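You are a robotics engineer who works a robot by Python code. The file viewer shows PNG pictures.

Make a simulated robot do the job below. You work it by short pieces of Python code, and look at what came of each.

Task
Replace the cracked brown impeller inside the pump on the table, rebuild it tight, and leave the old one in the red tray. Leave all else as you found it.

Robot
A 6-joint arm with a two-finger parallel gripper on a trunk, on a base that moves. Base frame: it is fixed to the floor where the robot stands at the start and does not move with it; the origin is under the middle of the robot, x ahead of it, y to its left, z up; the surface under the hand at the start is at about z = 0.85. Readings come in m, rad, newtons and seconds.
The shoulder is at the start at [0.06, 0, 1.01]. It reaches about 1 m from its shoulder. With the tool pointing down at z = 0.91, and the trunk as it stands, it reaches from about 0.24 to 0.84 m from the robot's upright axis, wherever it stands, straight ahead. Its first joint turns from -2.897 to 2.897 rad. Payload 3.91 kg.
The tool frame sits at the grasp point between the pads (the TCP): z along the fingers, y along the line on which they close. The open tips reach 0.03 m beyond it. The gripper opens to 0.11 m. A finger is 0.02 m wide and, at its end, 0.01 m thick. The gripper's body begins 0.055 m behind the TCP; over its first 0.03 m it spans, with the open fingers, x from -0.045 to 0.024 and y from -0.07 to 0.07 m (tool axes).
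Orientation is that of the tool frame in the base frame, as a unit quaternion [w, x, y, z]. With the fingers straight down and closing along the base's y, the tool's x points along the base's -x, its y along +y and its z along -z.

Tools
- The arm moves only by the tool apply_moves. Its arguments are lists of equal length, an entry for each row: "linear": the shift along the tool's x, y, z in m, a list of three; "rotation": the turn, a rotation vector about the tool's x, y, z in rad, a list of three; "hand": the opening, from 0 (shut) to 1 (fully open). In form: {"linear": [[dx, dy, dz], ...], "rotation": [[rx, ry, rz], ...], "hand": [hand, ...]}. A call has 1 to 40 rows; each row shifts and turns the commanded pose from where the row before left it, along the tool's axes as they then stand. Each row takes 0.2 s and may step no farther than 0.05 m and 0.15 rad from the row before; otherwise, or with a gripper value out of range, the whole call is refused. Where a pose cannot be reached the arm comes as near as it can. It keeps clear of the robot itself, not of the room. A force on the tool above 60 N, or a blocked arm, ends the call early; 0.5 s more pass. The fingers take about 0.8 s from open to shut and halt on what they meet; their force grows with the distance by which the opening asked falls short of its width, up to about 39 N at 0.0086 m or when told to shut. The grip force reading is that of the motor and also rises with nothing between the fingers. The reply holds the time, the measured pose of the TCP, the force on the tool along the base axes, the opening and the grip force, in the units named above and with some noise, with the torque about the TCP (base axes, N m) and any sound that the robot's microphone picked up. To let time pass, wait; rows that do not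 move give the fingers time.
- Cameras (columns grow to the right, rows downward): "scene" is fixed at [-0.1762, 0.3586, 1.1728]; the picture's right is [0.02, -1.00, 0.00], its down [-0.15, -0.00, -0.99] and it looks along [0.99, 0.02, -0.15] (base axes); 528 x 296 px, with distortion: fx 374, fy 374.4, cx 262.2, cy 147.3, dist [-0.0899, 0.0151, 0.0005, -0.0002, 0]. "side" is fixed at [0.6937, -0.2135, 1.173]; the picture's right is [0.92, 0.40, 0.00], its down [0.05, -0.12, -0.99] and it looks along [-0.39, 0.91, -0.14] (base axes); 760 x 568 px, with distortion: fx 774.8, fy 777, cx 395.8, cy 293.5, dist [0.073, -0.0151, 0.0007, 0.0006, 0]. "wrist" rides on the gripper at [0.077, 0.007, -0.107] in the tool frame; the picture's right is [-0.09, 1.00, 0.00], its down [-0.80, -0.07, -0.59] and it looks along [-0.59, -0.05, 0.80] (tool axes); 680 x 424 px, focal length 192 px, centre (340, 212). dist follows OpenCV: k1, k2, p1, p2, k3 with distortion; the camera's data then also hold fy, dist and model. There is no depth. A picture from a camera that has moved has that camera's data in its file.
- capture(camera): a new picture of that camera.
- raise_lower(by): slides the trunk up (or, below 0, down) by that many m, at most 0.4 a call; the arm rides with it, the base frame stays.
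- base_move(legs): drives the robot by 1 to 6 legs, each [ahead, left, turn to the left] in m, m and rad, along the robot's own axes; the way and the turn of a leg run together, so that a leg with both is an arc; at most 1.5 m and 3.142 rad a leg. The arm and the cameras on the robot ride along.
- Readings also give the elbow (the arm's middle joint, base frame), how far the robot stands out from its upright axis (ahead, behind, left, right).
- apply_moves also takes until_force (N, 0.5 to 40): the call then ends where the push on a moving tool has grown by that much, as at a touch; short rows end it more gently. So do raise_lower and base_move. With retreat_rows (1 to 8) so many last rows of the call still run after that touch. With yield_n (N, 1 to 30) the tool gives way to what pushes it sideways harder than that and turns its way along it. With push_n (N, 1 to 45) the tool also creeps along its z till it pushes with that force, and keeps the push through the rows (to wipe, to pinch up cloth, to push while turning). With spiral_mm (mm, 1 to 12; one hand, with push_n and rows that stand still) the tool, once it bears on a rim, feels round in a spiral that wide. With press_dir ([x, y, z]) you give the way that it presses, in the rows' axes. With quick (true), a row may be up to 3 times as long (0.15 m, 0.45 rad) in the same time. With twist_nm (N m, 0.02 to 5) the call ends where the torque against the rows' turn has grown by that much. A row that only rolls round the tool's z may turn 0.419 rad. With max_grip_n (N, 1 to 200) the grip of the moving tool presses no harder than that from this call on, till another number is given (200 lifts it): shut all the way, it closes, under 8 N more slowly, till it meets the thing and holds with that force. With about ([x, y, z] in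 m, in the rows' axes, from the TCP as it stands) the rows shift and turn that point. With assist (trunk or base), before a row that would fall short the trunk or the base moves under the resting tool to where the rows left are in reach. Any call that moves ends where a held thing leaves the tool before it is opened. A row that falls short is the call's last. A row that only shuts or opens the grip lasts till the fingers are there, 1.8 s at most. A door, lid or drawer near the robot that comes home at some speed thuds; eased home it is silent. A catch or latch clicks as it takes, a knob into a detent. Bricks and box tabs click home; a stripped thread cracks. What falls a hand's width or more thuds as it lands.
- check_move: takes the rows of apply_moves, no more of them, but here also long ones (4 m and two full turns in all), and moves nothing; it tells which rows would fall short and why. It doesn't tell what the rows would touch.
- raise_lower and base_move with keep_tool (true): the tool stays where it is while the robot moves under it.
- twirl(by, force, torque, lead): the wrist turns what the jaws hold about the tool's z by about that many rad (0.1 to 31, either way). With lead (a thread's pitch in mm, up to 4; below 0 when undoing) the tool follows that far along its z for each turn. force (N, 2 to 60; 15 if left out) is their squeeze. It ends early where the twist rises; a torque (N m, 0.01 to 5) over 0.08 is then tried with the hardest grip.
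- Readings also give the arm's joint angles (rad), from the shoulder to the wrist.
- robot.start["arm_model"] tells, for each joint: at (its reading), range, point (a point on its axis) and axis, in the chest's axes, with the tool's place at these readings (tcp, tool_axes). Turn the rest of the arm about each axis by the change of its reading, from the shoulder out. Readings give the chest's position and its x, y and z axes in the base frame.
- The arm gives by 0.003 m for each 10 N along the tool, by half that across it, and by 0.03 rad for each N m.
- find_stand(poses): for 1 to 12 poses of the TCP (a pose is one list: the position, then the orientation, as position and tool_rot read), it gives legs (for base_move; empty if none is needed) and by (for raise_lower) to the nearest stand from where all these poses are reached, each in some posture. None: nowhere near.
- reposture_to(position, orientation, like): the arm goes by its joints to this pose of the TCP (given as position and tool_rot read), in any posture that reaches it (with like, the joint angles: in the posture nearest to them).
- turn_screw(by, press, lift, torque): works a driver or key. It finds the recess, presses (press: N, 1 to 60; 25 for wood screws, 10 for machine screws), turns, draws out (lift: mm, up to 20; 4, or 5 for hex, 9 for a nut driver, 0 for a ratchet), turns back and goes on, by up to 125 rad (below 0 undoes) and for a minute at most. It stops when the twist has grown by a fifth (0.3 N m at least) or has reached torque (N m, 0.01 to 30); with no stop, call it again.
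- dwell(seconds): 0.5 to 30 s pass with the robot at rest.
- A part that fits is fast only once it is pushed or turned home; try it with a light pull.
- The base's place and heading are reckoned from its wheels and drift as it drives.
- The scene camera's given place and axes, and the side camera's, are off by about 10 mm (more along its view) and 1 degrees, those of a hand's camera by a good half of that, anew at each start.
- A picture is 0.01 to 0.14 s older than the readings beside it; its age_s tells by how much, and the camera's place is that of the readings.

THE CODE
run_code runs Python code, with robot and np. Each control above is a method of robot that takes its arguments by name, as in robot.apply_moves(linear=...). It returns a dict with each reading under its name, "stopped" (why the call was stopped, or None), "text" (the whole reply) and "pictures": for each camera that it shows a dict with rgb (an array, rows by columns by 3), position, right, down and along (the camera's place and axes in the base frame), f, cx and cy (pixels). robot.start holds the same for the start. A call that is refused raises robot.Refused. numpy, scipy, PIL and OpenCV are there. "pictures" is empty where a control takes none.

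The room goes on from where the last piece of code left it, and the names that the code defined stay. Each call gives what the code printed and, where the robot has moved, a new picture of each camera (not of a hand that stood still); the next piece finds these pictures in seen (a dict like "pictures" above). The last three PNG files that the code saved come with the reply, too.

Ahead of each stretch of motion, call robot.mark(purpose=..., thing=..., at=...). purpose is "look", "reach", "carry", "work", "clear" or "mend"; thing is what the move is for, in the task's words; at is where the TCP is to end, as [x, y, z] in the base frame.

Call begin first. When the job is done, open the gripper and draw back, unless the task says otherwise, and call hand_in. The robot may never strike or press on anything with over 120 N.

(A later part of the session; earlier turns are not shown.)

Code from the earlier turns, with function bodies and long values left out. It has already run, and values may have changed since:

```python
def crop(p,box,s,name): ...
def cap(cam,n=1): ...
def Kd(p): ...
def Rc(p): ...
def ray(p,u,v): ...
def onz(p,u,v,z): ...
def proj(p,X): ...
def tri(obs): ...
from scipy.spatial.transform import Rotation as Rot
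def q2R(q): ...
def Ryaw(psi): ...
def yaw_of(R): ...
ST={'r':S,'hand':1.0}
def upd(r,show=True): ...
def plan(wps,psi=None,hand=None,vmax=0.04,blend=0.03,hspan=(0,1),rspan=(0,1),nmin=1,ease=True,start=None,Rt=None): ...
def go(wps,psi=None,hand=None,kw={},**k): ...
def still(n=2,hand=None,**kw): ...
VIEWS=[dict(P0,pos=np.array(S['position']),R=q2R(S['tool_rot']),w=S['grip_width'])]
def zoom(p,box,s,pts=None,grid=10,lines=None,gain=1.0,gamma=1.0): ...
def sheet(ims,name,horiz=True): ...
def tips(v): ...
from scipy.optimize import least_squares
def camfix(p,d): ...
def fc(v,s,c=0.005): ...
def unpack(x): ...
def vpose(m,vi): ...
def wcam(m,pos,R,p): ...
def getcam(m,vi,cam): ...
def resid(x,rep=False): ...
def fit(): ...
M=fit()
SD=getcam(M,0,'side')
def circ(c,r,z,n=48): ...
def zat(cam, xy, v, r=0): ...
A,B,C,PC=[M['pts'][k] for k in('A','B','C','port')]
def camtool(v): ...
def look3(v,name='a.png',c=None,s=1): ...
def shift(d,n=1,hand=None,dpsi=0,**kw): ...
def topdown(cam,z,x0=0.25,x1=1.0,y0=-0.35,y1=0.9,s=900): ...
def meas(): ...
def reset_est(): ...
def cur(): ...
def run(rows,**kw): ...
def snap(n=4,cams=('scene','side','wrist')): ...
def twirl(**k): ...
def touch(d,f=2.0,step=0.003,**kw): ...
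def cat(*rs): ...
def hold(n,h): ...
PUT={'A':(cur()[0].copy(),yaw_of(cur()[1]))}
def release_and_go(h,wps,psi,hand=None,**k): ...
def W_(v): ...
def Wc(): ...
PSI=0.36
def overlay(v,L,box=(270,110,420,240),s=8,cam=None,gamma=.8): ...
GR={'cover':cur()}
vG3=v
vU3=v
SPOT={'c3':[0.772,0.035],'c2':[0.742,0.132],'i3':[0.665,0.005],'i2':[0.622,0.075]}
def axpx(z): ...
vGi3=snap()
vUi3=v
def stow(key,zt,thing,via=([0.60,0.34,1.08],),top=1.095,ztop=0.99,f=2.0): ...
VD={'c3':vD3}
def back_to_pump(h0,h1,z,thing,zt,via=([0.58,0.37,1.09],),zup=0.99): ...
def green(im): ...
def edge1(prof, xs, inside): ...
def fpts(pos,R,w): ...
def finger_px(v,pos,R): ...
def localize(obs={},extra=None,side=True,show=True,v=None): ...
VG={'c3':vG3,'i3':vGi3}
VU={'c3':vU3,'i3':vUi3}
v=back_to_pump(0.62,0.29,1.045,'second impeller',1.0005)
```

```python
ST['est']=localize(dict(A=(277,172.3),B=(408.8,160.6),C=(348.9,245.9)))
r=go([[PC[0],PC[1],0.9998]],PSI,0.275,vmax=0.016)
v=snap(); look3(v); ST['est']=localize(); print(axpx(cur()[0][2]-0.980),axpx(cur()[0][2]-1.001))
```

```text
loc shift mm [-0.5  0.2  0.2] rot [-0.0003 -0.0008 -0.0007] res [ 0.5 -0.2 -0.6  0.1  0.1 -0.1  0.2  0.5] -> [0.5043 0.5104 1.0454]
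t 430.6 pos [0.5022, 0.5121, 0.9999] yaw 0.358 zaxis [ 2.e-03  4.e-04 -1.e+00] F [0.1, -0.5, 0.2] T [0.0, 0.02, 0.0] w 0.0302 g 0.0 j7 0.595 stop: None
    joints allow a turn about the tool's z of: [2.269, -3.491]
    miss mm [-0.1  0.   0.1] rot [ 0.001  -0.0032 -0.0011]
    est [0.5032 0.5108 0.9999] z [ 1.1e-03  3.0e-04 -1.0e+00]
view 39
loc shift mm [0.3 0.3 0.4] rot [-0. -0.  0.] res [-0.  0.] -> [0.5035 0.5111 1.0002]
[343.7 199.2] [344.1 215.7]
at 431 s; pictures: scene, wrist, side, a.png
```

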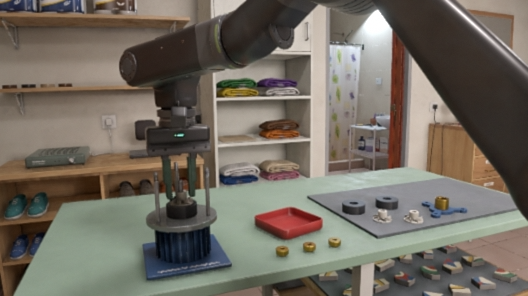

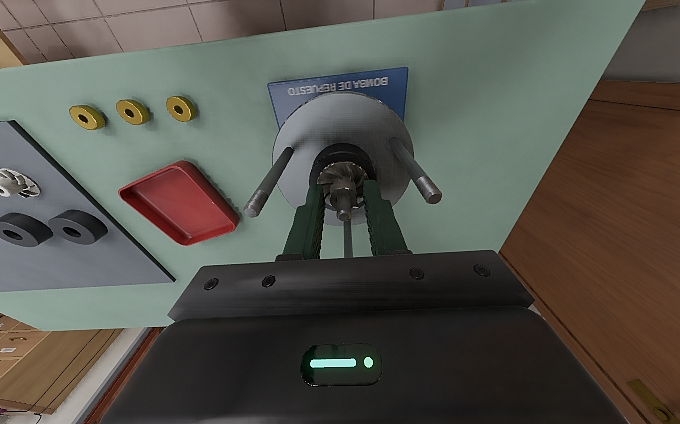

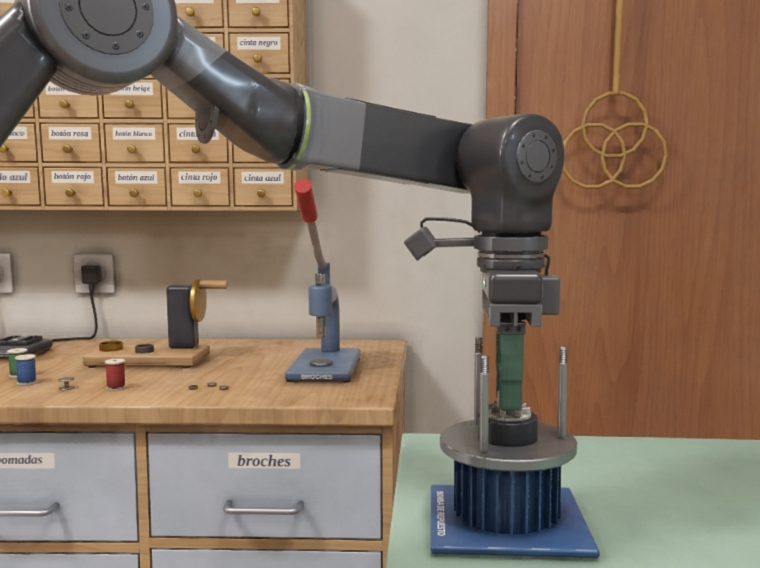

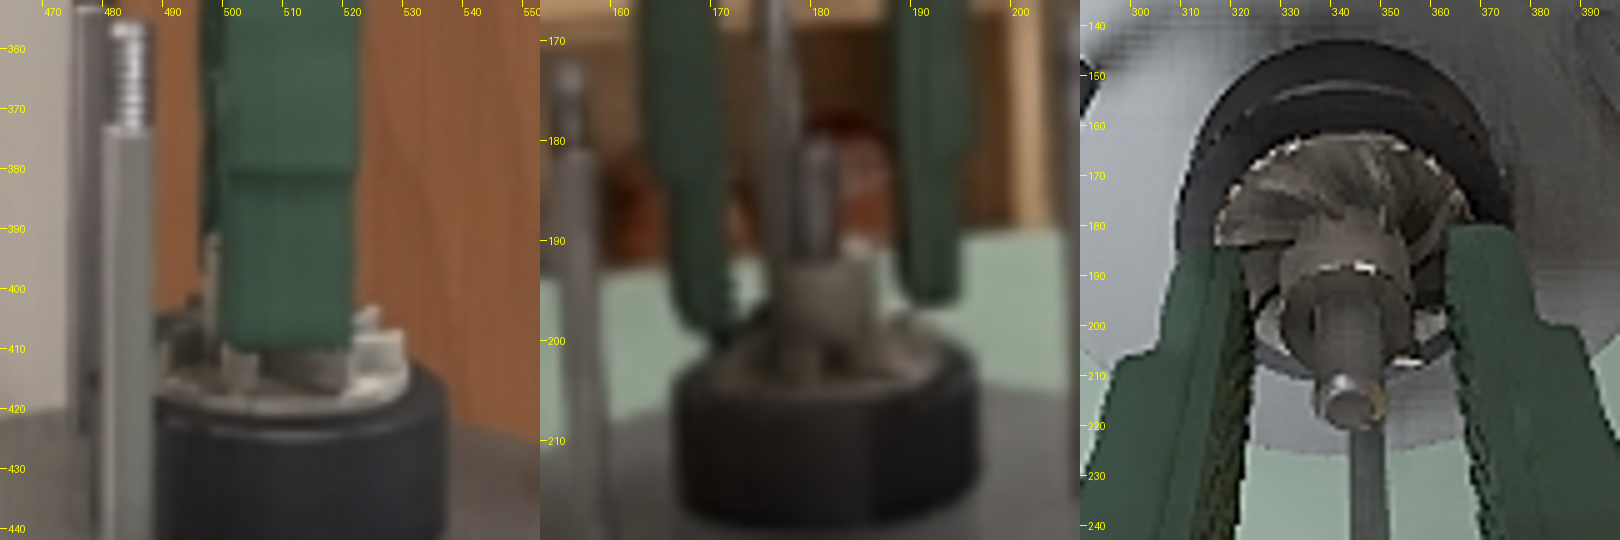

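```python
r=still(2,hand=0.0,max_grip_n=16)
VG['i2']=snap(); GR['i2']=cur()
SPOT['i2']=[0.620,0.088]
robot.mark(purpose='carry',thing='second impeller',at=[*SPOT['i2'],0.90])
r=shift([0,0,0.052],n=7,until_force=6)
v=snap(); look3(v); VU['i2']=v
sheet([zoom(v['side'],(465,320,575,455),8,gamma=.7)],'c.png')
vv=VD['i3']; Wd=W_(vv)
SP=M['pts']['imp']
sheet([zoom(vv['wrist'],(330,90,560,270),5,lines=[proj(Wd,l) for l in (circ(SP,.0215,.861),circ(SP,.0102,.880),circ(SPOT['i2'],.0215,.858))])],'b.png')
```

```text
t 431.8 pos [0.5022, 0.5121, 1.0003] yaw 0.358 zaxis [ 0.0023 -0.0016 -1.    ] F [0.1, -0.7, -0.9] T [-0.01, -0.03, 0.01] w 0.0201 g 14.9 j7 0.595 stop: None
    mean force: [0.01, -0.32, -0.23] | joints allow a turn about the tool's z of: [2.269, -3.491]
    miss mm [-0.3  0.5  0.1] rot [-0.0015 -0.0006 -0.0011]
    est [0.5034 0.5112 1.0003] z [ 1.2e-03 -1.0e-04 -1.0e+00]
view 40
t 434.4 pos [0.5039, 0.5112, 1.0518] yaw 0.358 zaxis [ 0.0023 -0.0016 -1.    ] F [-1.3, 0.4, -0.1] T [-0.04, -0.05, 0.03] w 0.0201 g 15.0 j7 0.595 stop: None
    joints allow a turn about the tool's z of: [2.269, -3.491]
    miss mm [ 0.6 -0.8 -0.6] rot [-0.0011 -0.0004 -0.0009]
    est [0.5036 0.511  1.0521] z [ 1.4e-03 -4.0e-04 -1.0e+00]
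view 41
at 434 s; pictures: scene, wrist, side, a.png, c.png, b.png
```

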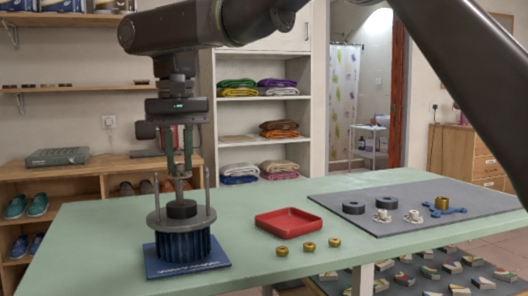

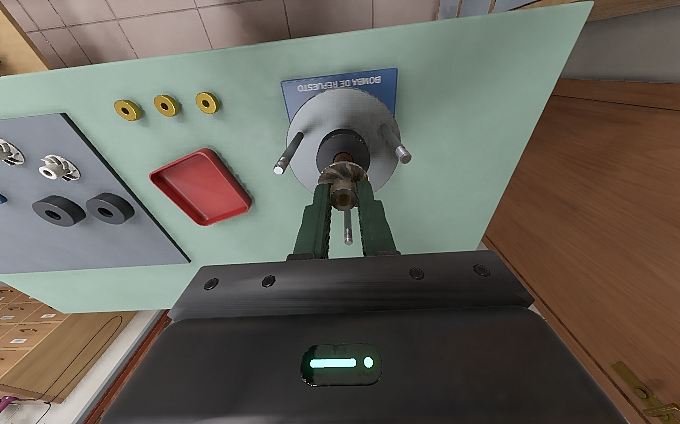

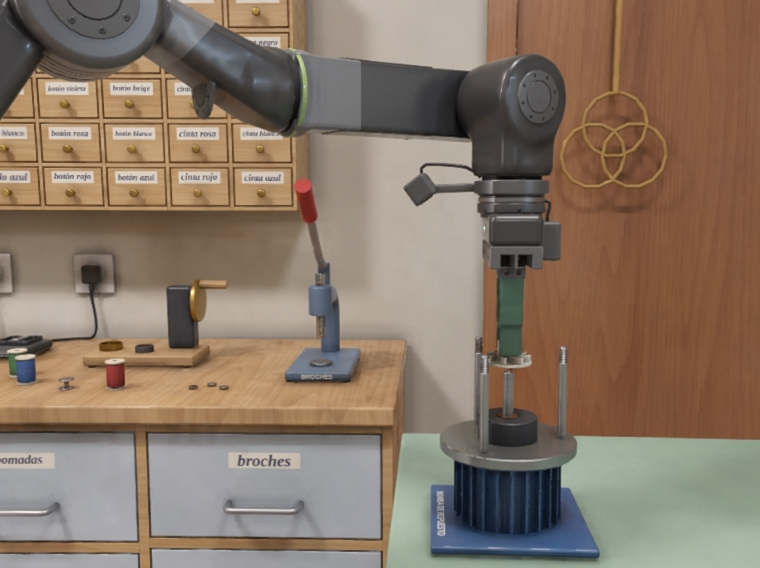

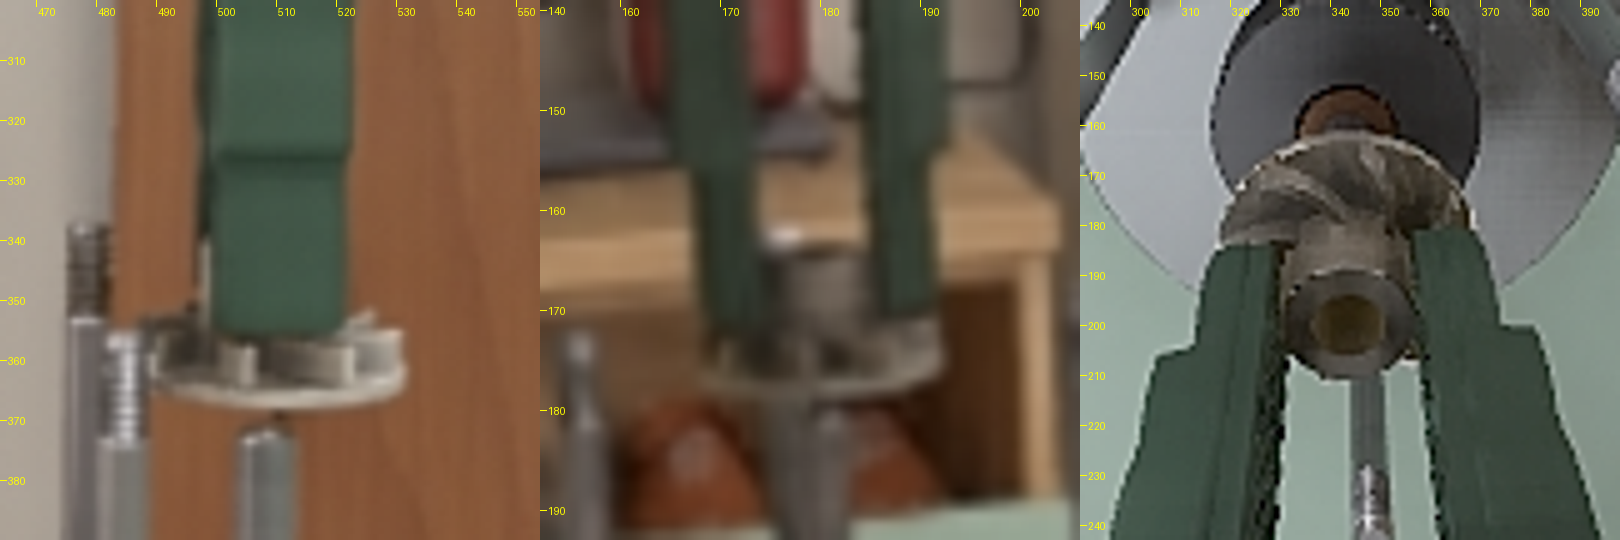

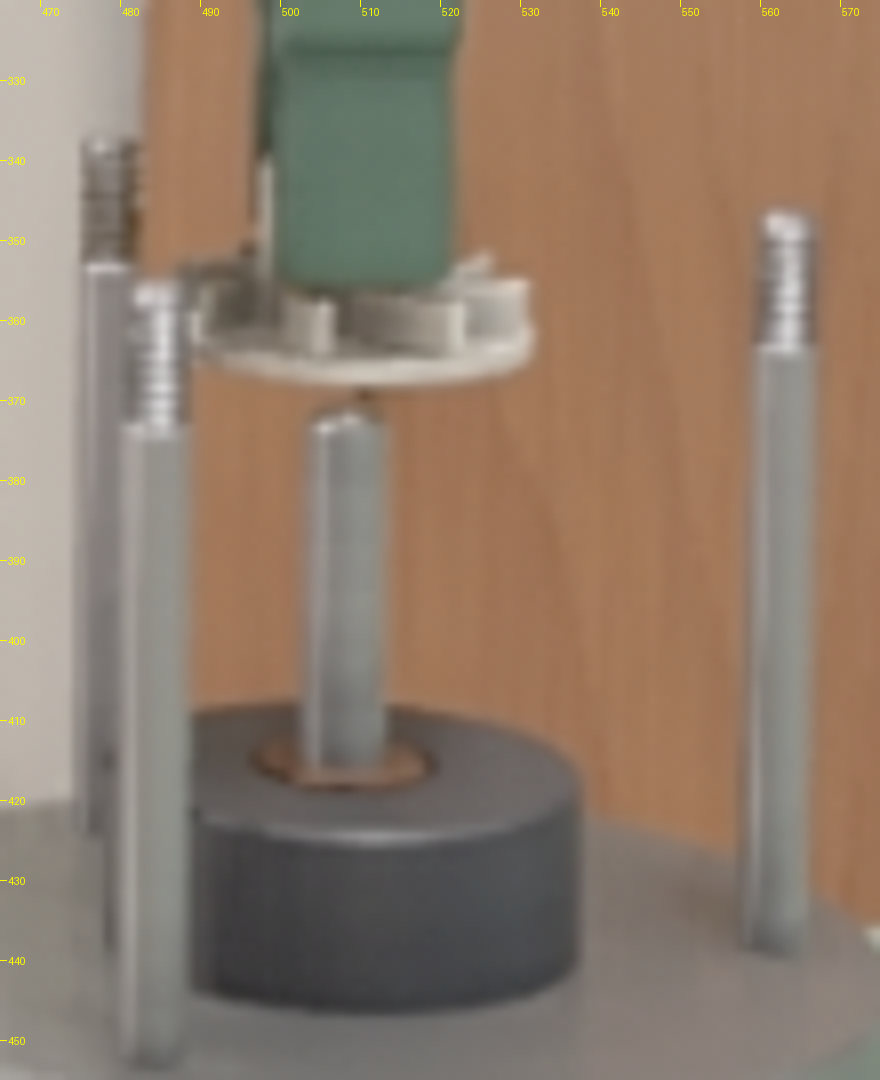

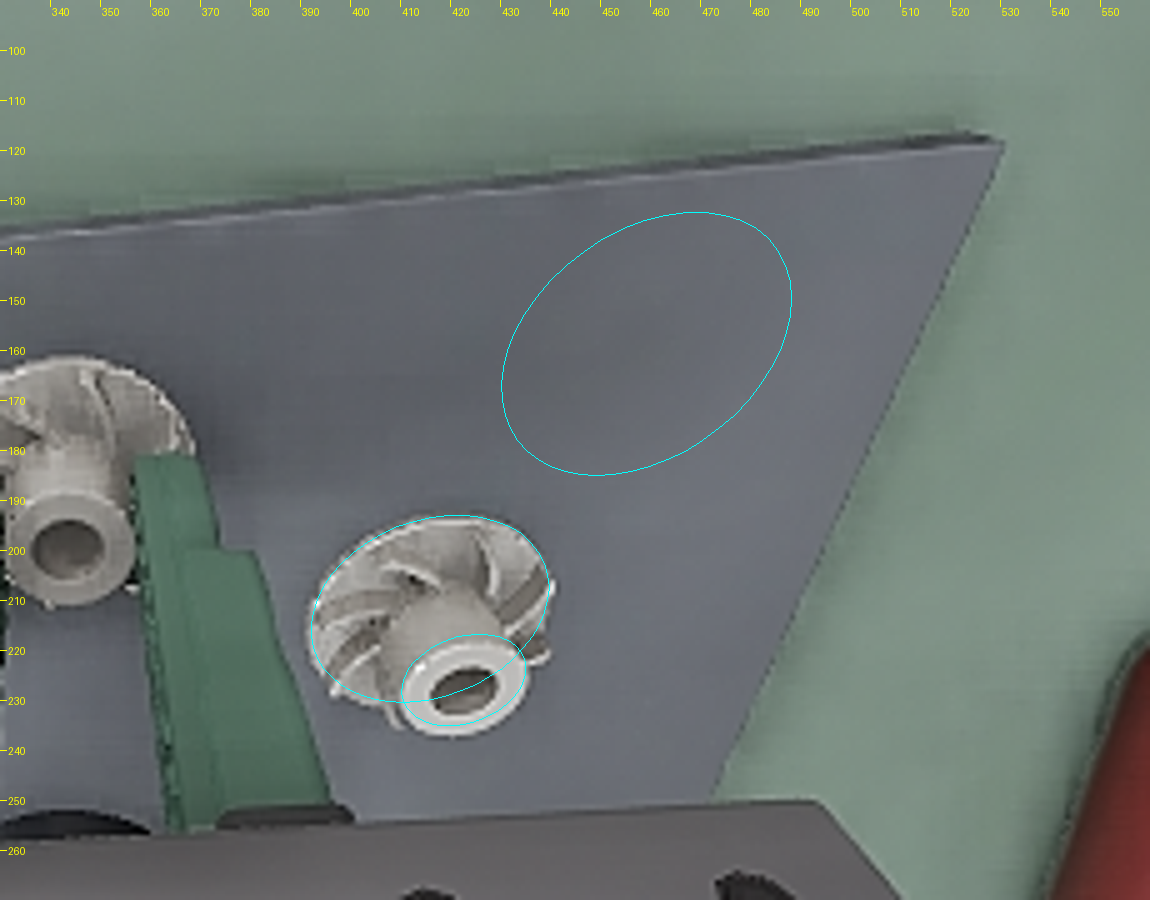

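```python
stow('i2',0.8995,'second impeller',via=([0.56,0.34,1.08],))
v=back_to_pump(0.29,0.60,1.03,'lowest stage casing',0.975,via=([0.55,0.37,1.09],))
sheet([overlay(v,[circ(PC,.0287,0.9577),circ(PC,.0035,1.001)]+[circ(n,.0035,1.0257) for n in(A,B,C)],box=(255,120,435,265))],'a.png')
```

```text
t 437.8 pos [0.6198, 0.0882, 0.9089] yaw 0.358 zaxis [ 0.0023 -0.0016 -1.    ] F [0.0, -0.5, -1.3] T [0.04, -0.02, 0.01] w 0.0201 g 15.1 j7 -0.086 stop: None
    joints allow a turn about the tool's z of: [2.967, -2.793]
    miss mm [ 0.1 -0.2  0.5] rot [-0.0007 -0.0019 -0.0011]
    est [0.6201 0.0878 0.9088] z [ 5.e-04 -2.e-04 -1.e+00]
t 439.4 pos [0.6195, 0.0892, 0.8996] yaw 0.358 zaxis [ 0.0023 -0.0016 -1.    ] F [0.1, 0.2, 0.4] T [-0.02, -0.01, 0.01] w 0.0201 g 14.9 j7 -0.084 stop: stopped in row 5: the force on the tool changed by as much as was asked; the commanded pose now lies on the row's line, as far along as the tool got
    joints allow a turn about the tool's z of: [2.967, -2.793] | stopped in row 5: the force on the tool changed by as much as was asked; the commanded pose now lies on the row's line, as far along as the tool got
    est [0.6196 0.0889 0.8991] z [ 0.0015 -0.0011 -1.    ]
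view 42
t 443.2 pos [0.5057, 0.5089, 1.0295] yaw 0.362 zaxis [-2.e-03 -4.e-04 -1.e+00] F [-0.1, 0.1, 0.2] T [0.01, 0.03, -0.01] w 0.0659 g 0.1 j7 0.585 stop: None
    joints allow a turn about the tool's z of: [2.269, -3.491]
    miss mm [ 2.6 -1.4 -0.3] rot [0.0002 0.0017 0.0028]
    est [0.5049 0.5098 1.0298] z [-9.e-04  1.e-04 -1.e+00]
view 43
at 443 s; pictures: scene, wrist, side, b.png, a.png
```

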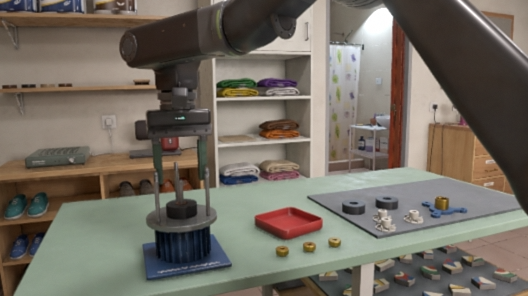

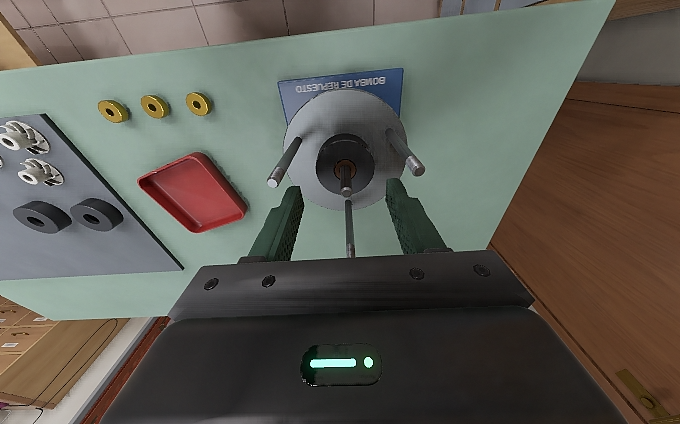

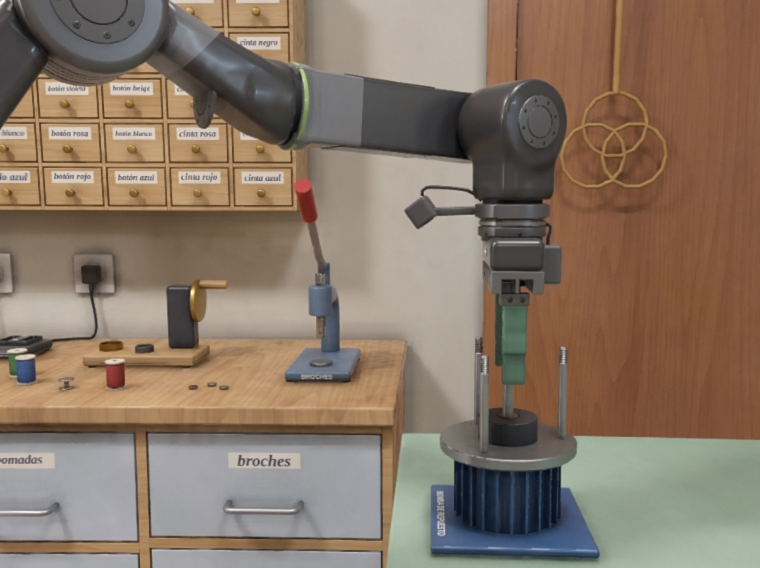

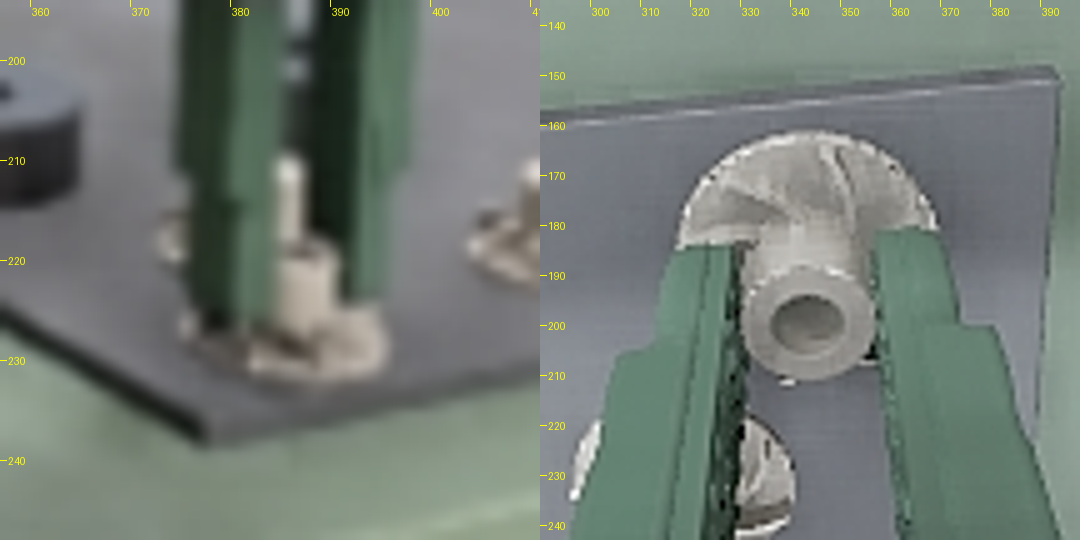

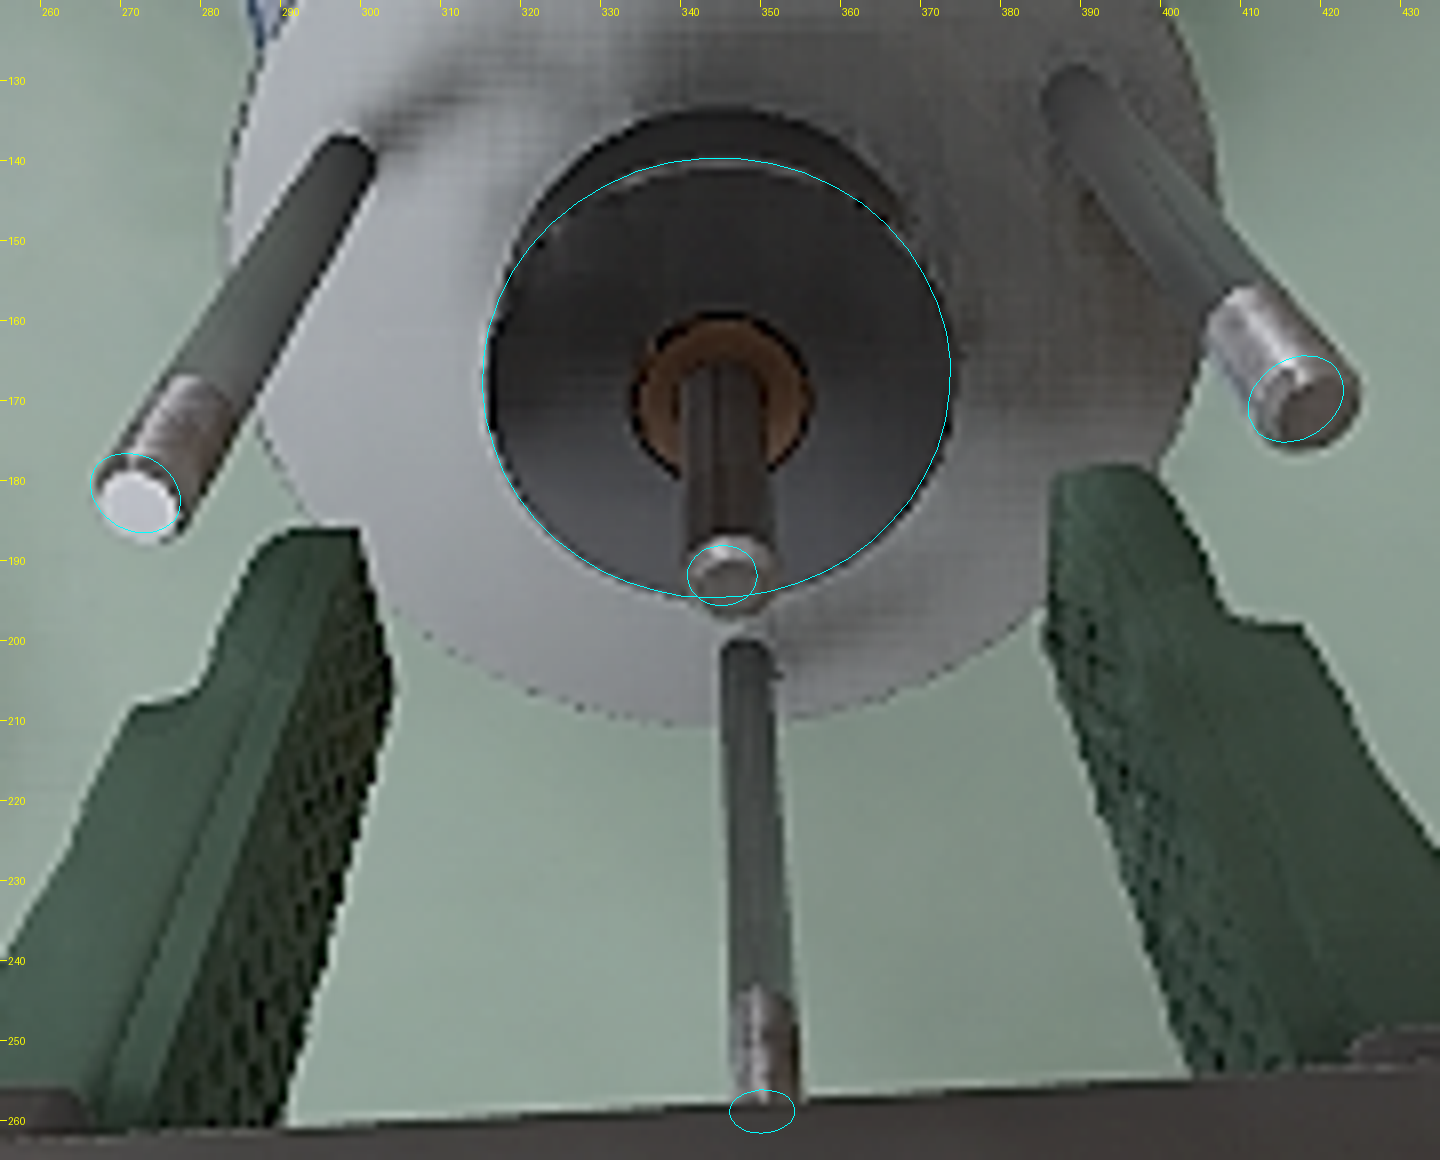

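```python
S_=np.array([PC[0],PC[1],1.001])
ST['est']=localize(dict(A=(272.2,183.3),B=(418.4,171),S=(346,192.7)),extra=dict(S=S_))
print('rail bottom',zat(SD,PC,292.5,.07)-cur()[0][2],'carrier',zat(SD,PC,305,.048)-cur()[0][2])
r=go([[PC[0],PC[1],0.9745]],PSI,0.60,vmax=0.016)
v=snap(); look3(v); ST['est']=localize(); print(axpx(cur()[0][2]-0.958),axpx(cur()[0][2]-1.001))
```

```text
loc shift mm [-0.3 -0.6 -0.7] rot [-0.0002 -0.0021 -0.0012] res [ 0.4 -0.5 -0.4  0.  -0.   0.1 -0.2  0.6] -> [0.5047 0.5092 1.0291]
rail bottom 0.05780943208454947 carrier 0.04373648367502092
t 444.7 pos [0.5016, 0.511, 0.9767] yaw 0.362 zaxis [-2.e-03 -4.e-04 -1.e+00] F [-0.8, -0.3, 0.3] T [0.0, 0.03, 0.02] w 0.0659 g 0.0 j7 0.59 stop: None
    joints allow a turn about the tool's z of: [2.269, -3.491]
    miss mm [-1.  -0.1  1.7] rot [0.0003 0.0012 0.0031]
    est [0.5028 0.5107 0.9752] z [-4.e-04  1.e-04 -1.e+00]
view 44
loc shift mm [-0.9  0.4  1. ] rot [-0.0001 -0.     -0.0001] res [0.  0.1] -> [0.5019 0.5111 0.9762]
[343.7 200.6] [344.6 240.8]
at 445 s; pictures: scene, wrist, side, a.png
```

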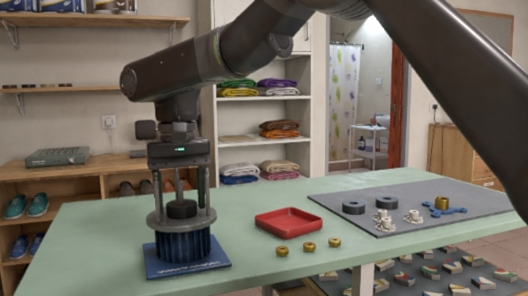

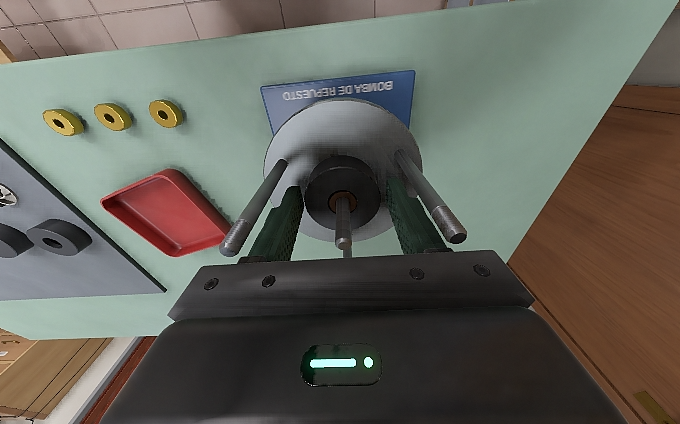

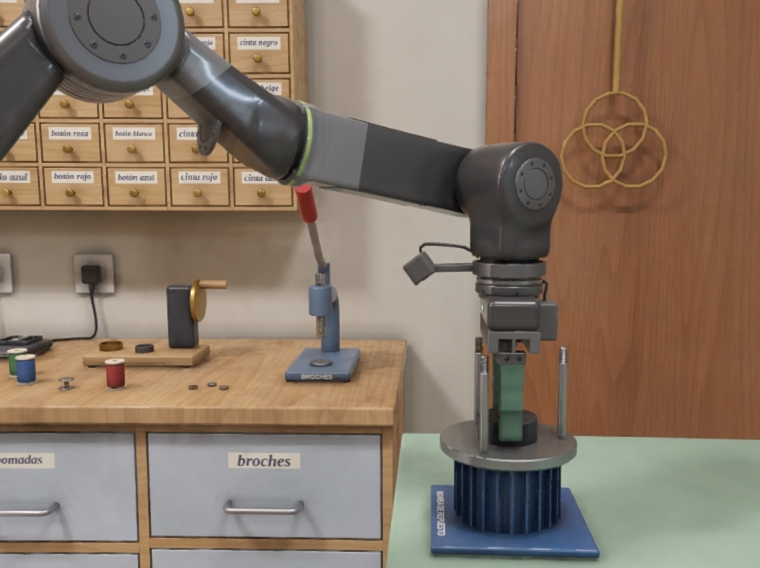

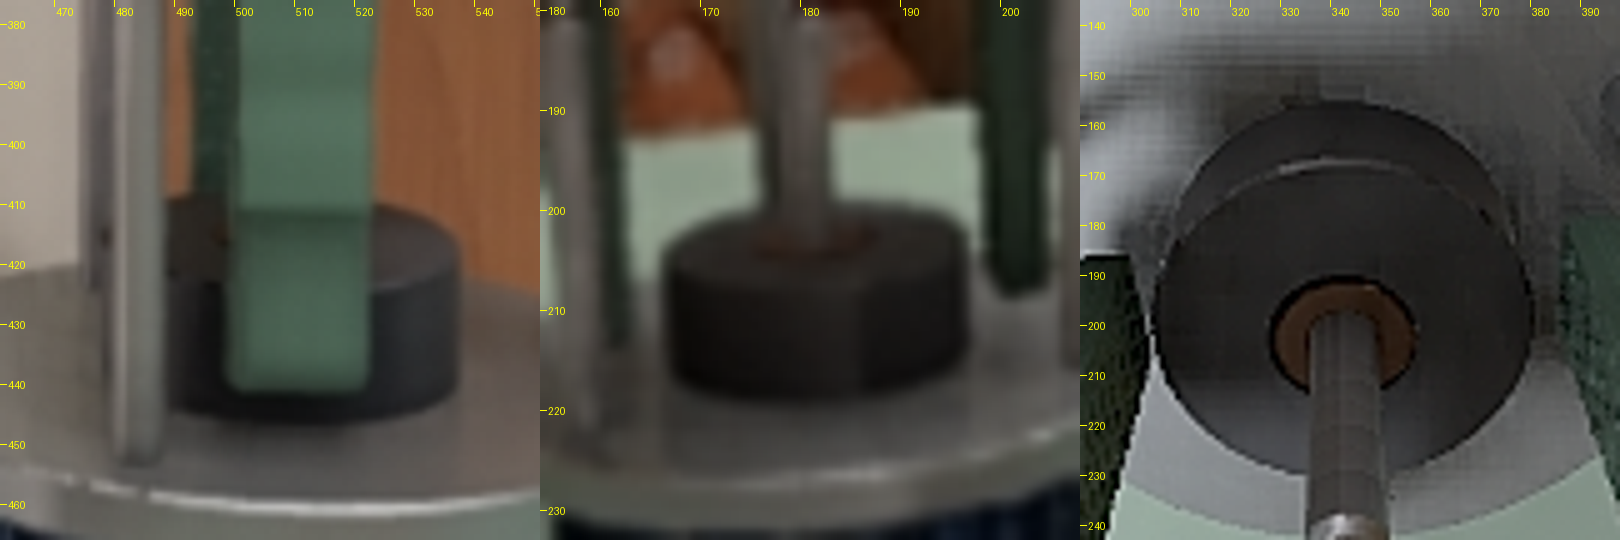

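```python
r=run(dict(linear=[[-0.0011,-0.0006,0.0014],[0,0,0],[0,0,0]],rotation=[[0,0,0]]*3,hand=[0.57,0,0]),max_grip_n=20)
VG['c1']=snap(); look3(VG['c1'],'b.png'); GR['c1']=cur()
SPOT['c1']=[0.41,0.665]
robot.mark(purpose='carry',thing='lowest stage casing',at=[*SPOT['c1'],0.888])
r=shift([0,0,0.04],n=6,until_force=8)
v=snap(); look3(v); VU['c1']=v
sheet([zoom(v['side'],(465,340,575,465),8,gamma=.7)],'c.png')
```

```text
t 445.8 pos [0.5037, 0.512, 0.9731] yaw 0.362 zaxis [-0.0032 -0.0047 -1.    ] F [0.2, 0.2, -0.2] T [0.01, -0.02, -0.02] w 0.0574 g 18.8 j7 0.588 stop: None
    mean force: [0.09, 0.02, 0.75] | joints allow a turn about the tool's z of: [2.269, -3.491]
    miss mm [ 0.7  0.3 -1.6] rot [-0.0032  0.0045  0.0018]
    est [0.5034 0.511  0.9743] z [-1.5e-03 -8.0e-04 -1.0e+00]
view 45
t 447.8 pos [0.5028, 0.5113, 1.014] yaw 0.362 zaxis [-0.0052 -0.005  -1.    ] F [0.0, -0.2, -0.9] T [0.0, 0.02, -0.01] w 0.0574 g 18.9 j7 0.588 stop: None
    joints allow a turn about the tool's z of: [2.269, -3.491]
    miss mm [-0.4  0.5 -0.5] rot [-0.0036  0.0036  0.0011]
    est [0.5033 0.5111 1.0142] z [-0.0024 -0.0017 -1.    ]
view 46
at 448 s; pictures: scene, wrist, side, b.png, a.png, c.png
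```

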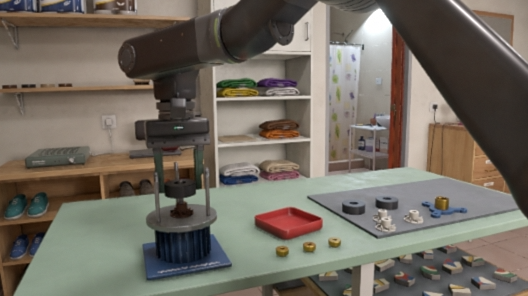

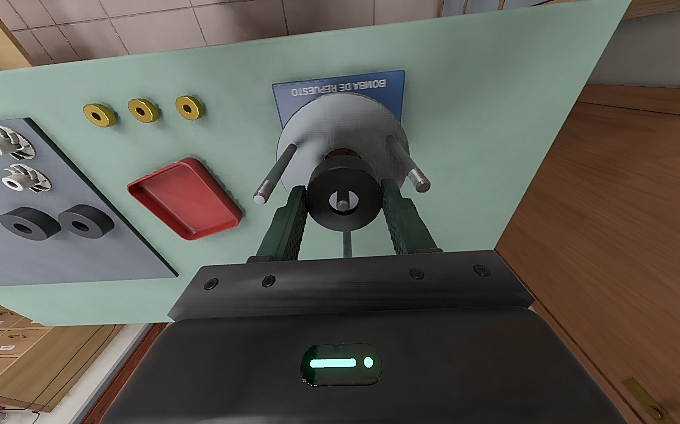

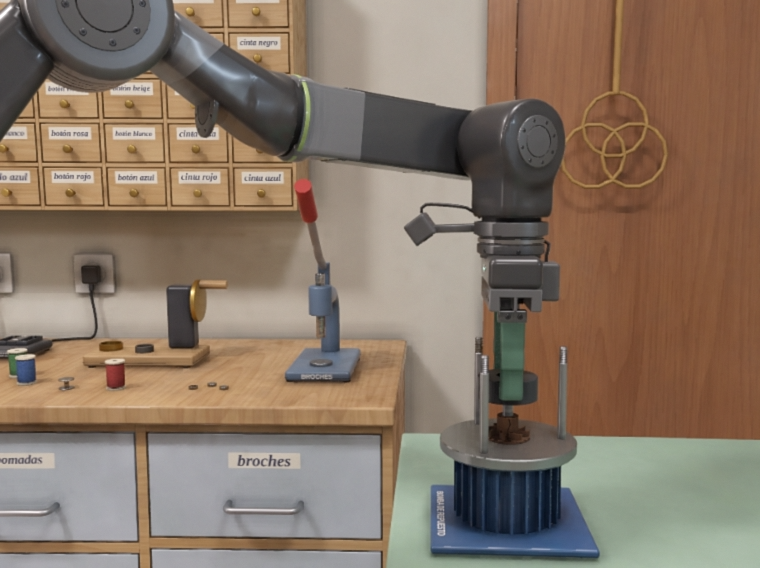

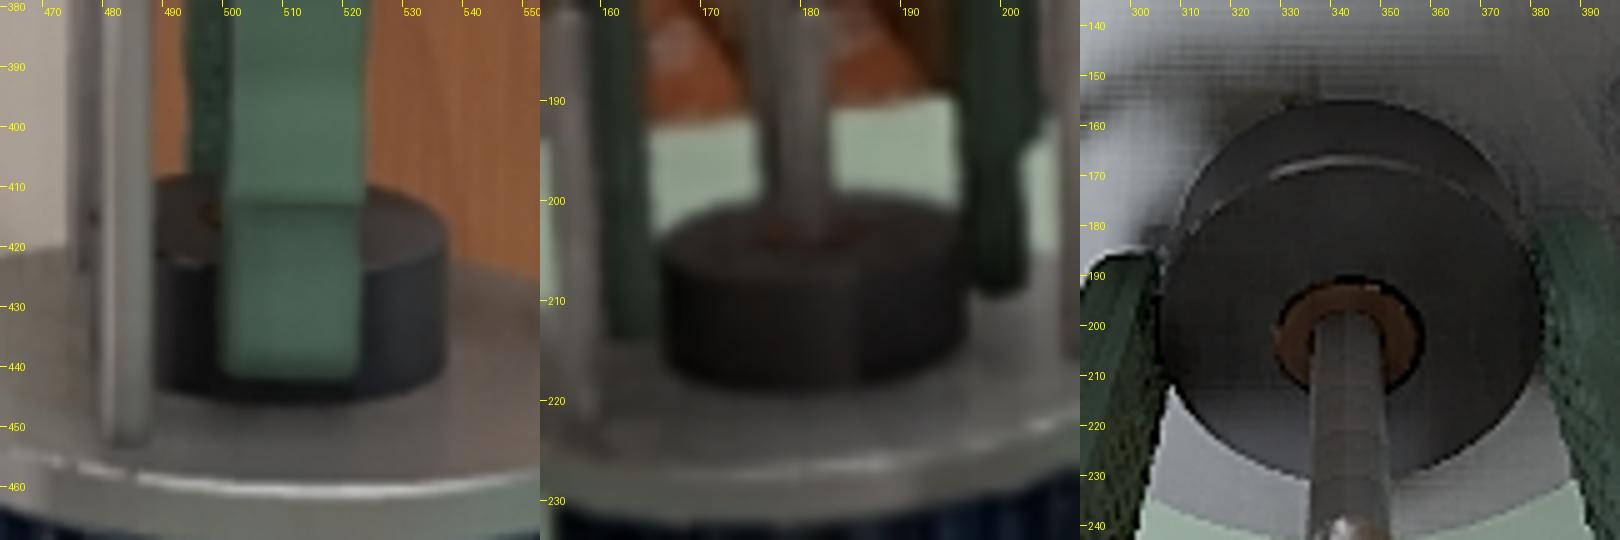

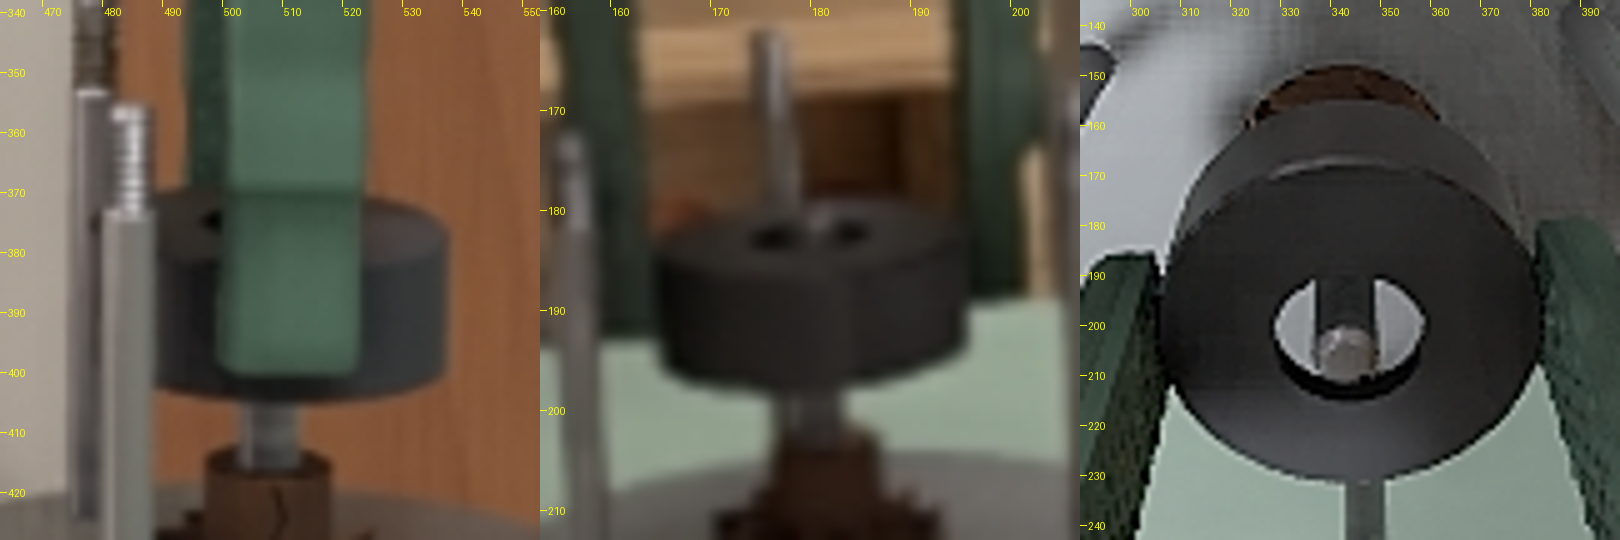

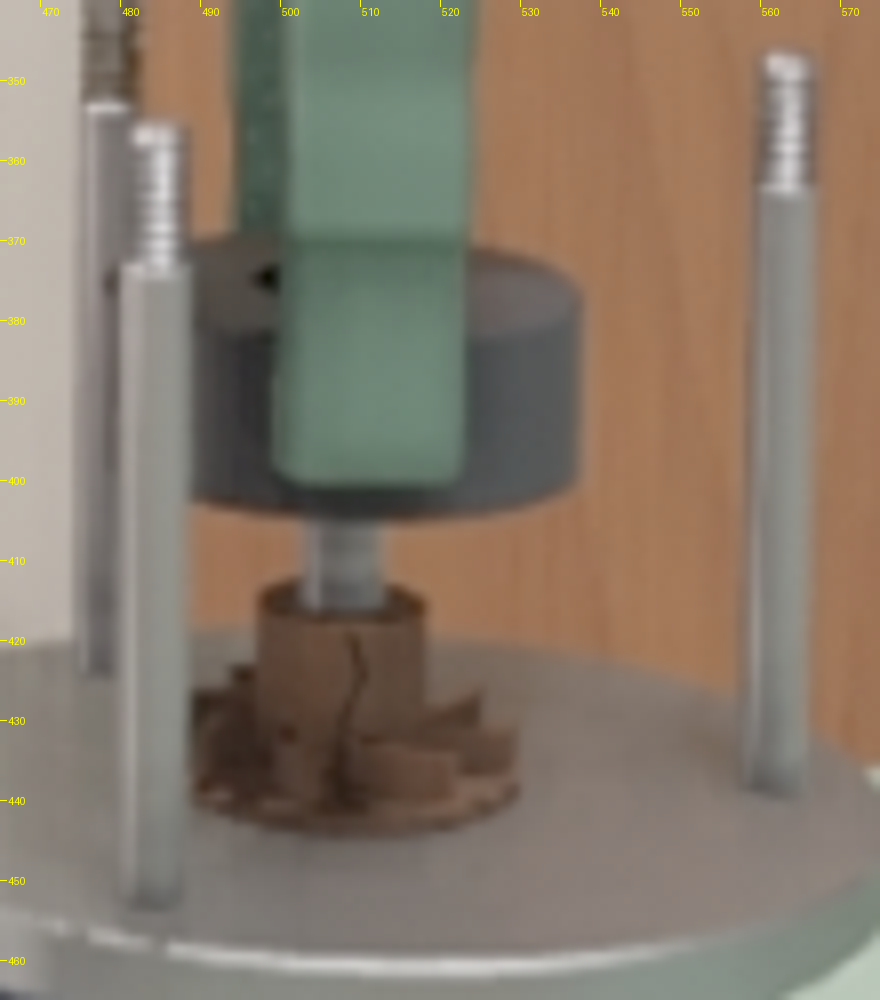

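```python
p,R=cur(); s=SPOT['c1']; zt=0.888
rows=plan([[p[0],p[1],1.095],[*s,1.095],[*s,zt+0.009]],PSI,vmax=0.04,blend=[0.022,0.05])
print(len(rows['hand']),robot.check_move(**rows)['text'])
r=run(rows); assert not r['stopped']
r=touch(0.017,2.5)
assert r['stopped'] and abs(cur()[0][2]-zt)<0.004
PUT['c1']=(cur()[0].copy(),yaw_of(cur()[1])); VD['c1']=snap(); look3(VD['c1'],'b.png')
p,R=cur()
robot.mark(purpose='reach',thing='cracked brown impeller',at=[PC[0],PC[1],0.978])
r=release_and_go(0.62,[[p[0],p[1],1.085],[PC[0],PC[1],1.085],[PC[0],PC[1],1.04]],PSI,hand=0.29,vmax=0.045,blend=[0.04,0.02],hspan=(0.2,0.7))
v=snap()
sheet([overlay(v,[circ(PC,.0215,0.939),circ(PC,.0035,1.001)]+[circ(n,.0035,1.0257) for n in(A,B,C)],box=(255,120,435,265))],'a.png')
```

```text
14 every row is in reach
t 450.9 pos [0.4085, 0.6659, 0.8977] yaw 0.362 zaxis [-0.0043  0.0012 -1.    ] F [1.2, 0.0, -0.1] T [0.01, -0.01, -0.02] w 0.0574 g 18.2 j7 0.808 stop: None
    joints allow a turn about the tool's z of: [2.094, -3.665]
    miss mm [-0.9  0.3  0.1] rot [0.0024 0.0041 0.0041]
    est [0.4094 0.6652 0.8971] z [-1.e-03  6.e-04 -1.e+00]
t 452.6 pos [0.4082, 0.6652, 0.888] yaw 0.362 zaxis [-0.0043  0.0012 -1.    ] F [0.6, 0.9, -0.1] T [-0.05, 0.0, 0.03] w 0.0574 g 18.2 j7 0.81 stop: stopped in row 6: the force on the tool changed by as much as was asked; the commanded pose now lies on the row's line, as far along as the tool got
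    joints allow a turn about the tool's z of: [2.094, -3.665] | stopped in row 6: the force on the tool changed by as much as was asked; the commanded pose now lies on the row's line, as far along as the tool got
    est [0.4081 0.6648 0.887 ] z [-0.004  0.002 -1.   ]
view 47
t 456.0 pos [0.5031, 0.5116, 1.04] yaw 0.354 zaxis [ 2.e-03  4.e-04 -1.e+00] F [0.3, 0.3, 0.3] T [0.01, -0.01, -0.02] w 0.0329 g 0.1 j7 0.597 stop: None
    joints allow a turn about the tool's z of: [2.269, -3.491]
    miss mm [-0.4 -0.3 -0.1] rot [ 0.0003 -0.0014 -0.0054]
    est [0.5029 0.5106 1.04  ] z [ 7.e-04  2.e-04 -1.e+00]
view 48
at 456 s; pictures: scene, wrist, side, b.png, a.png
```

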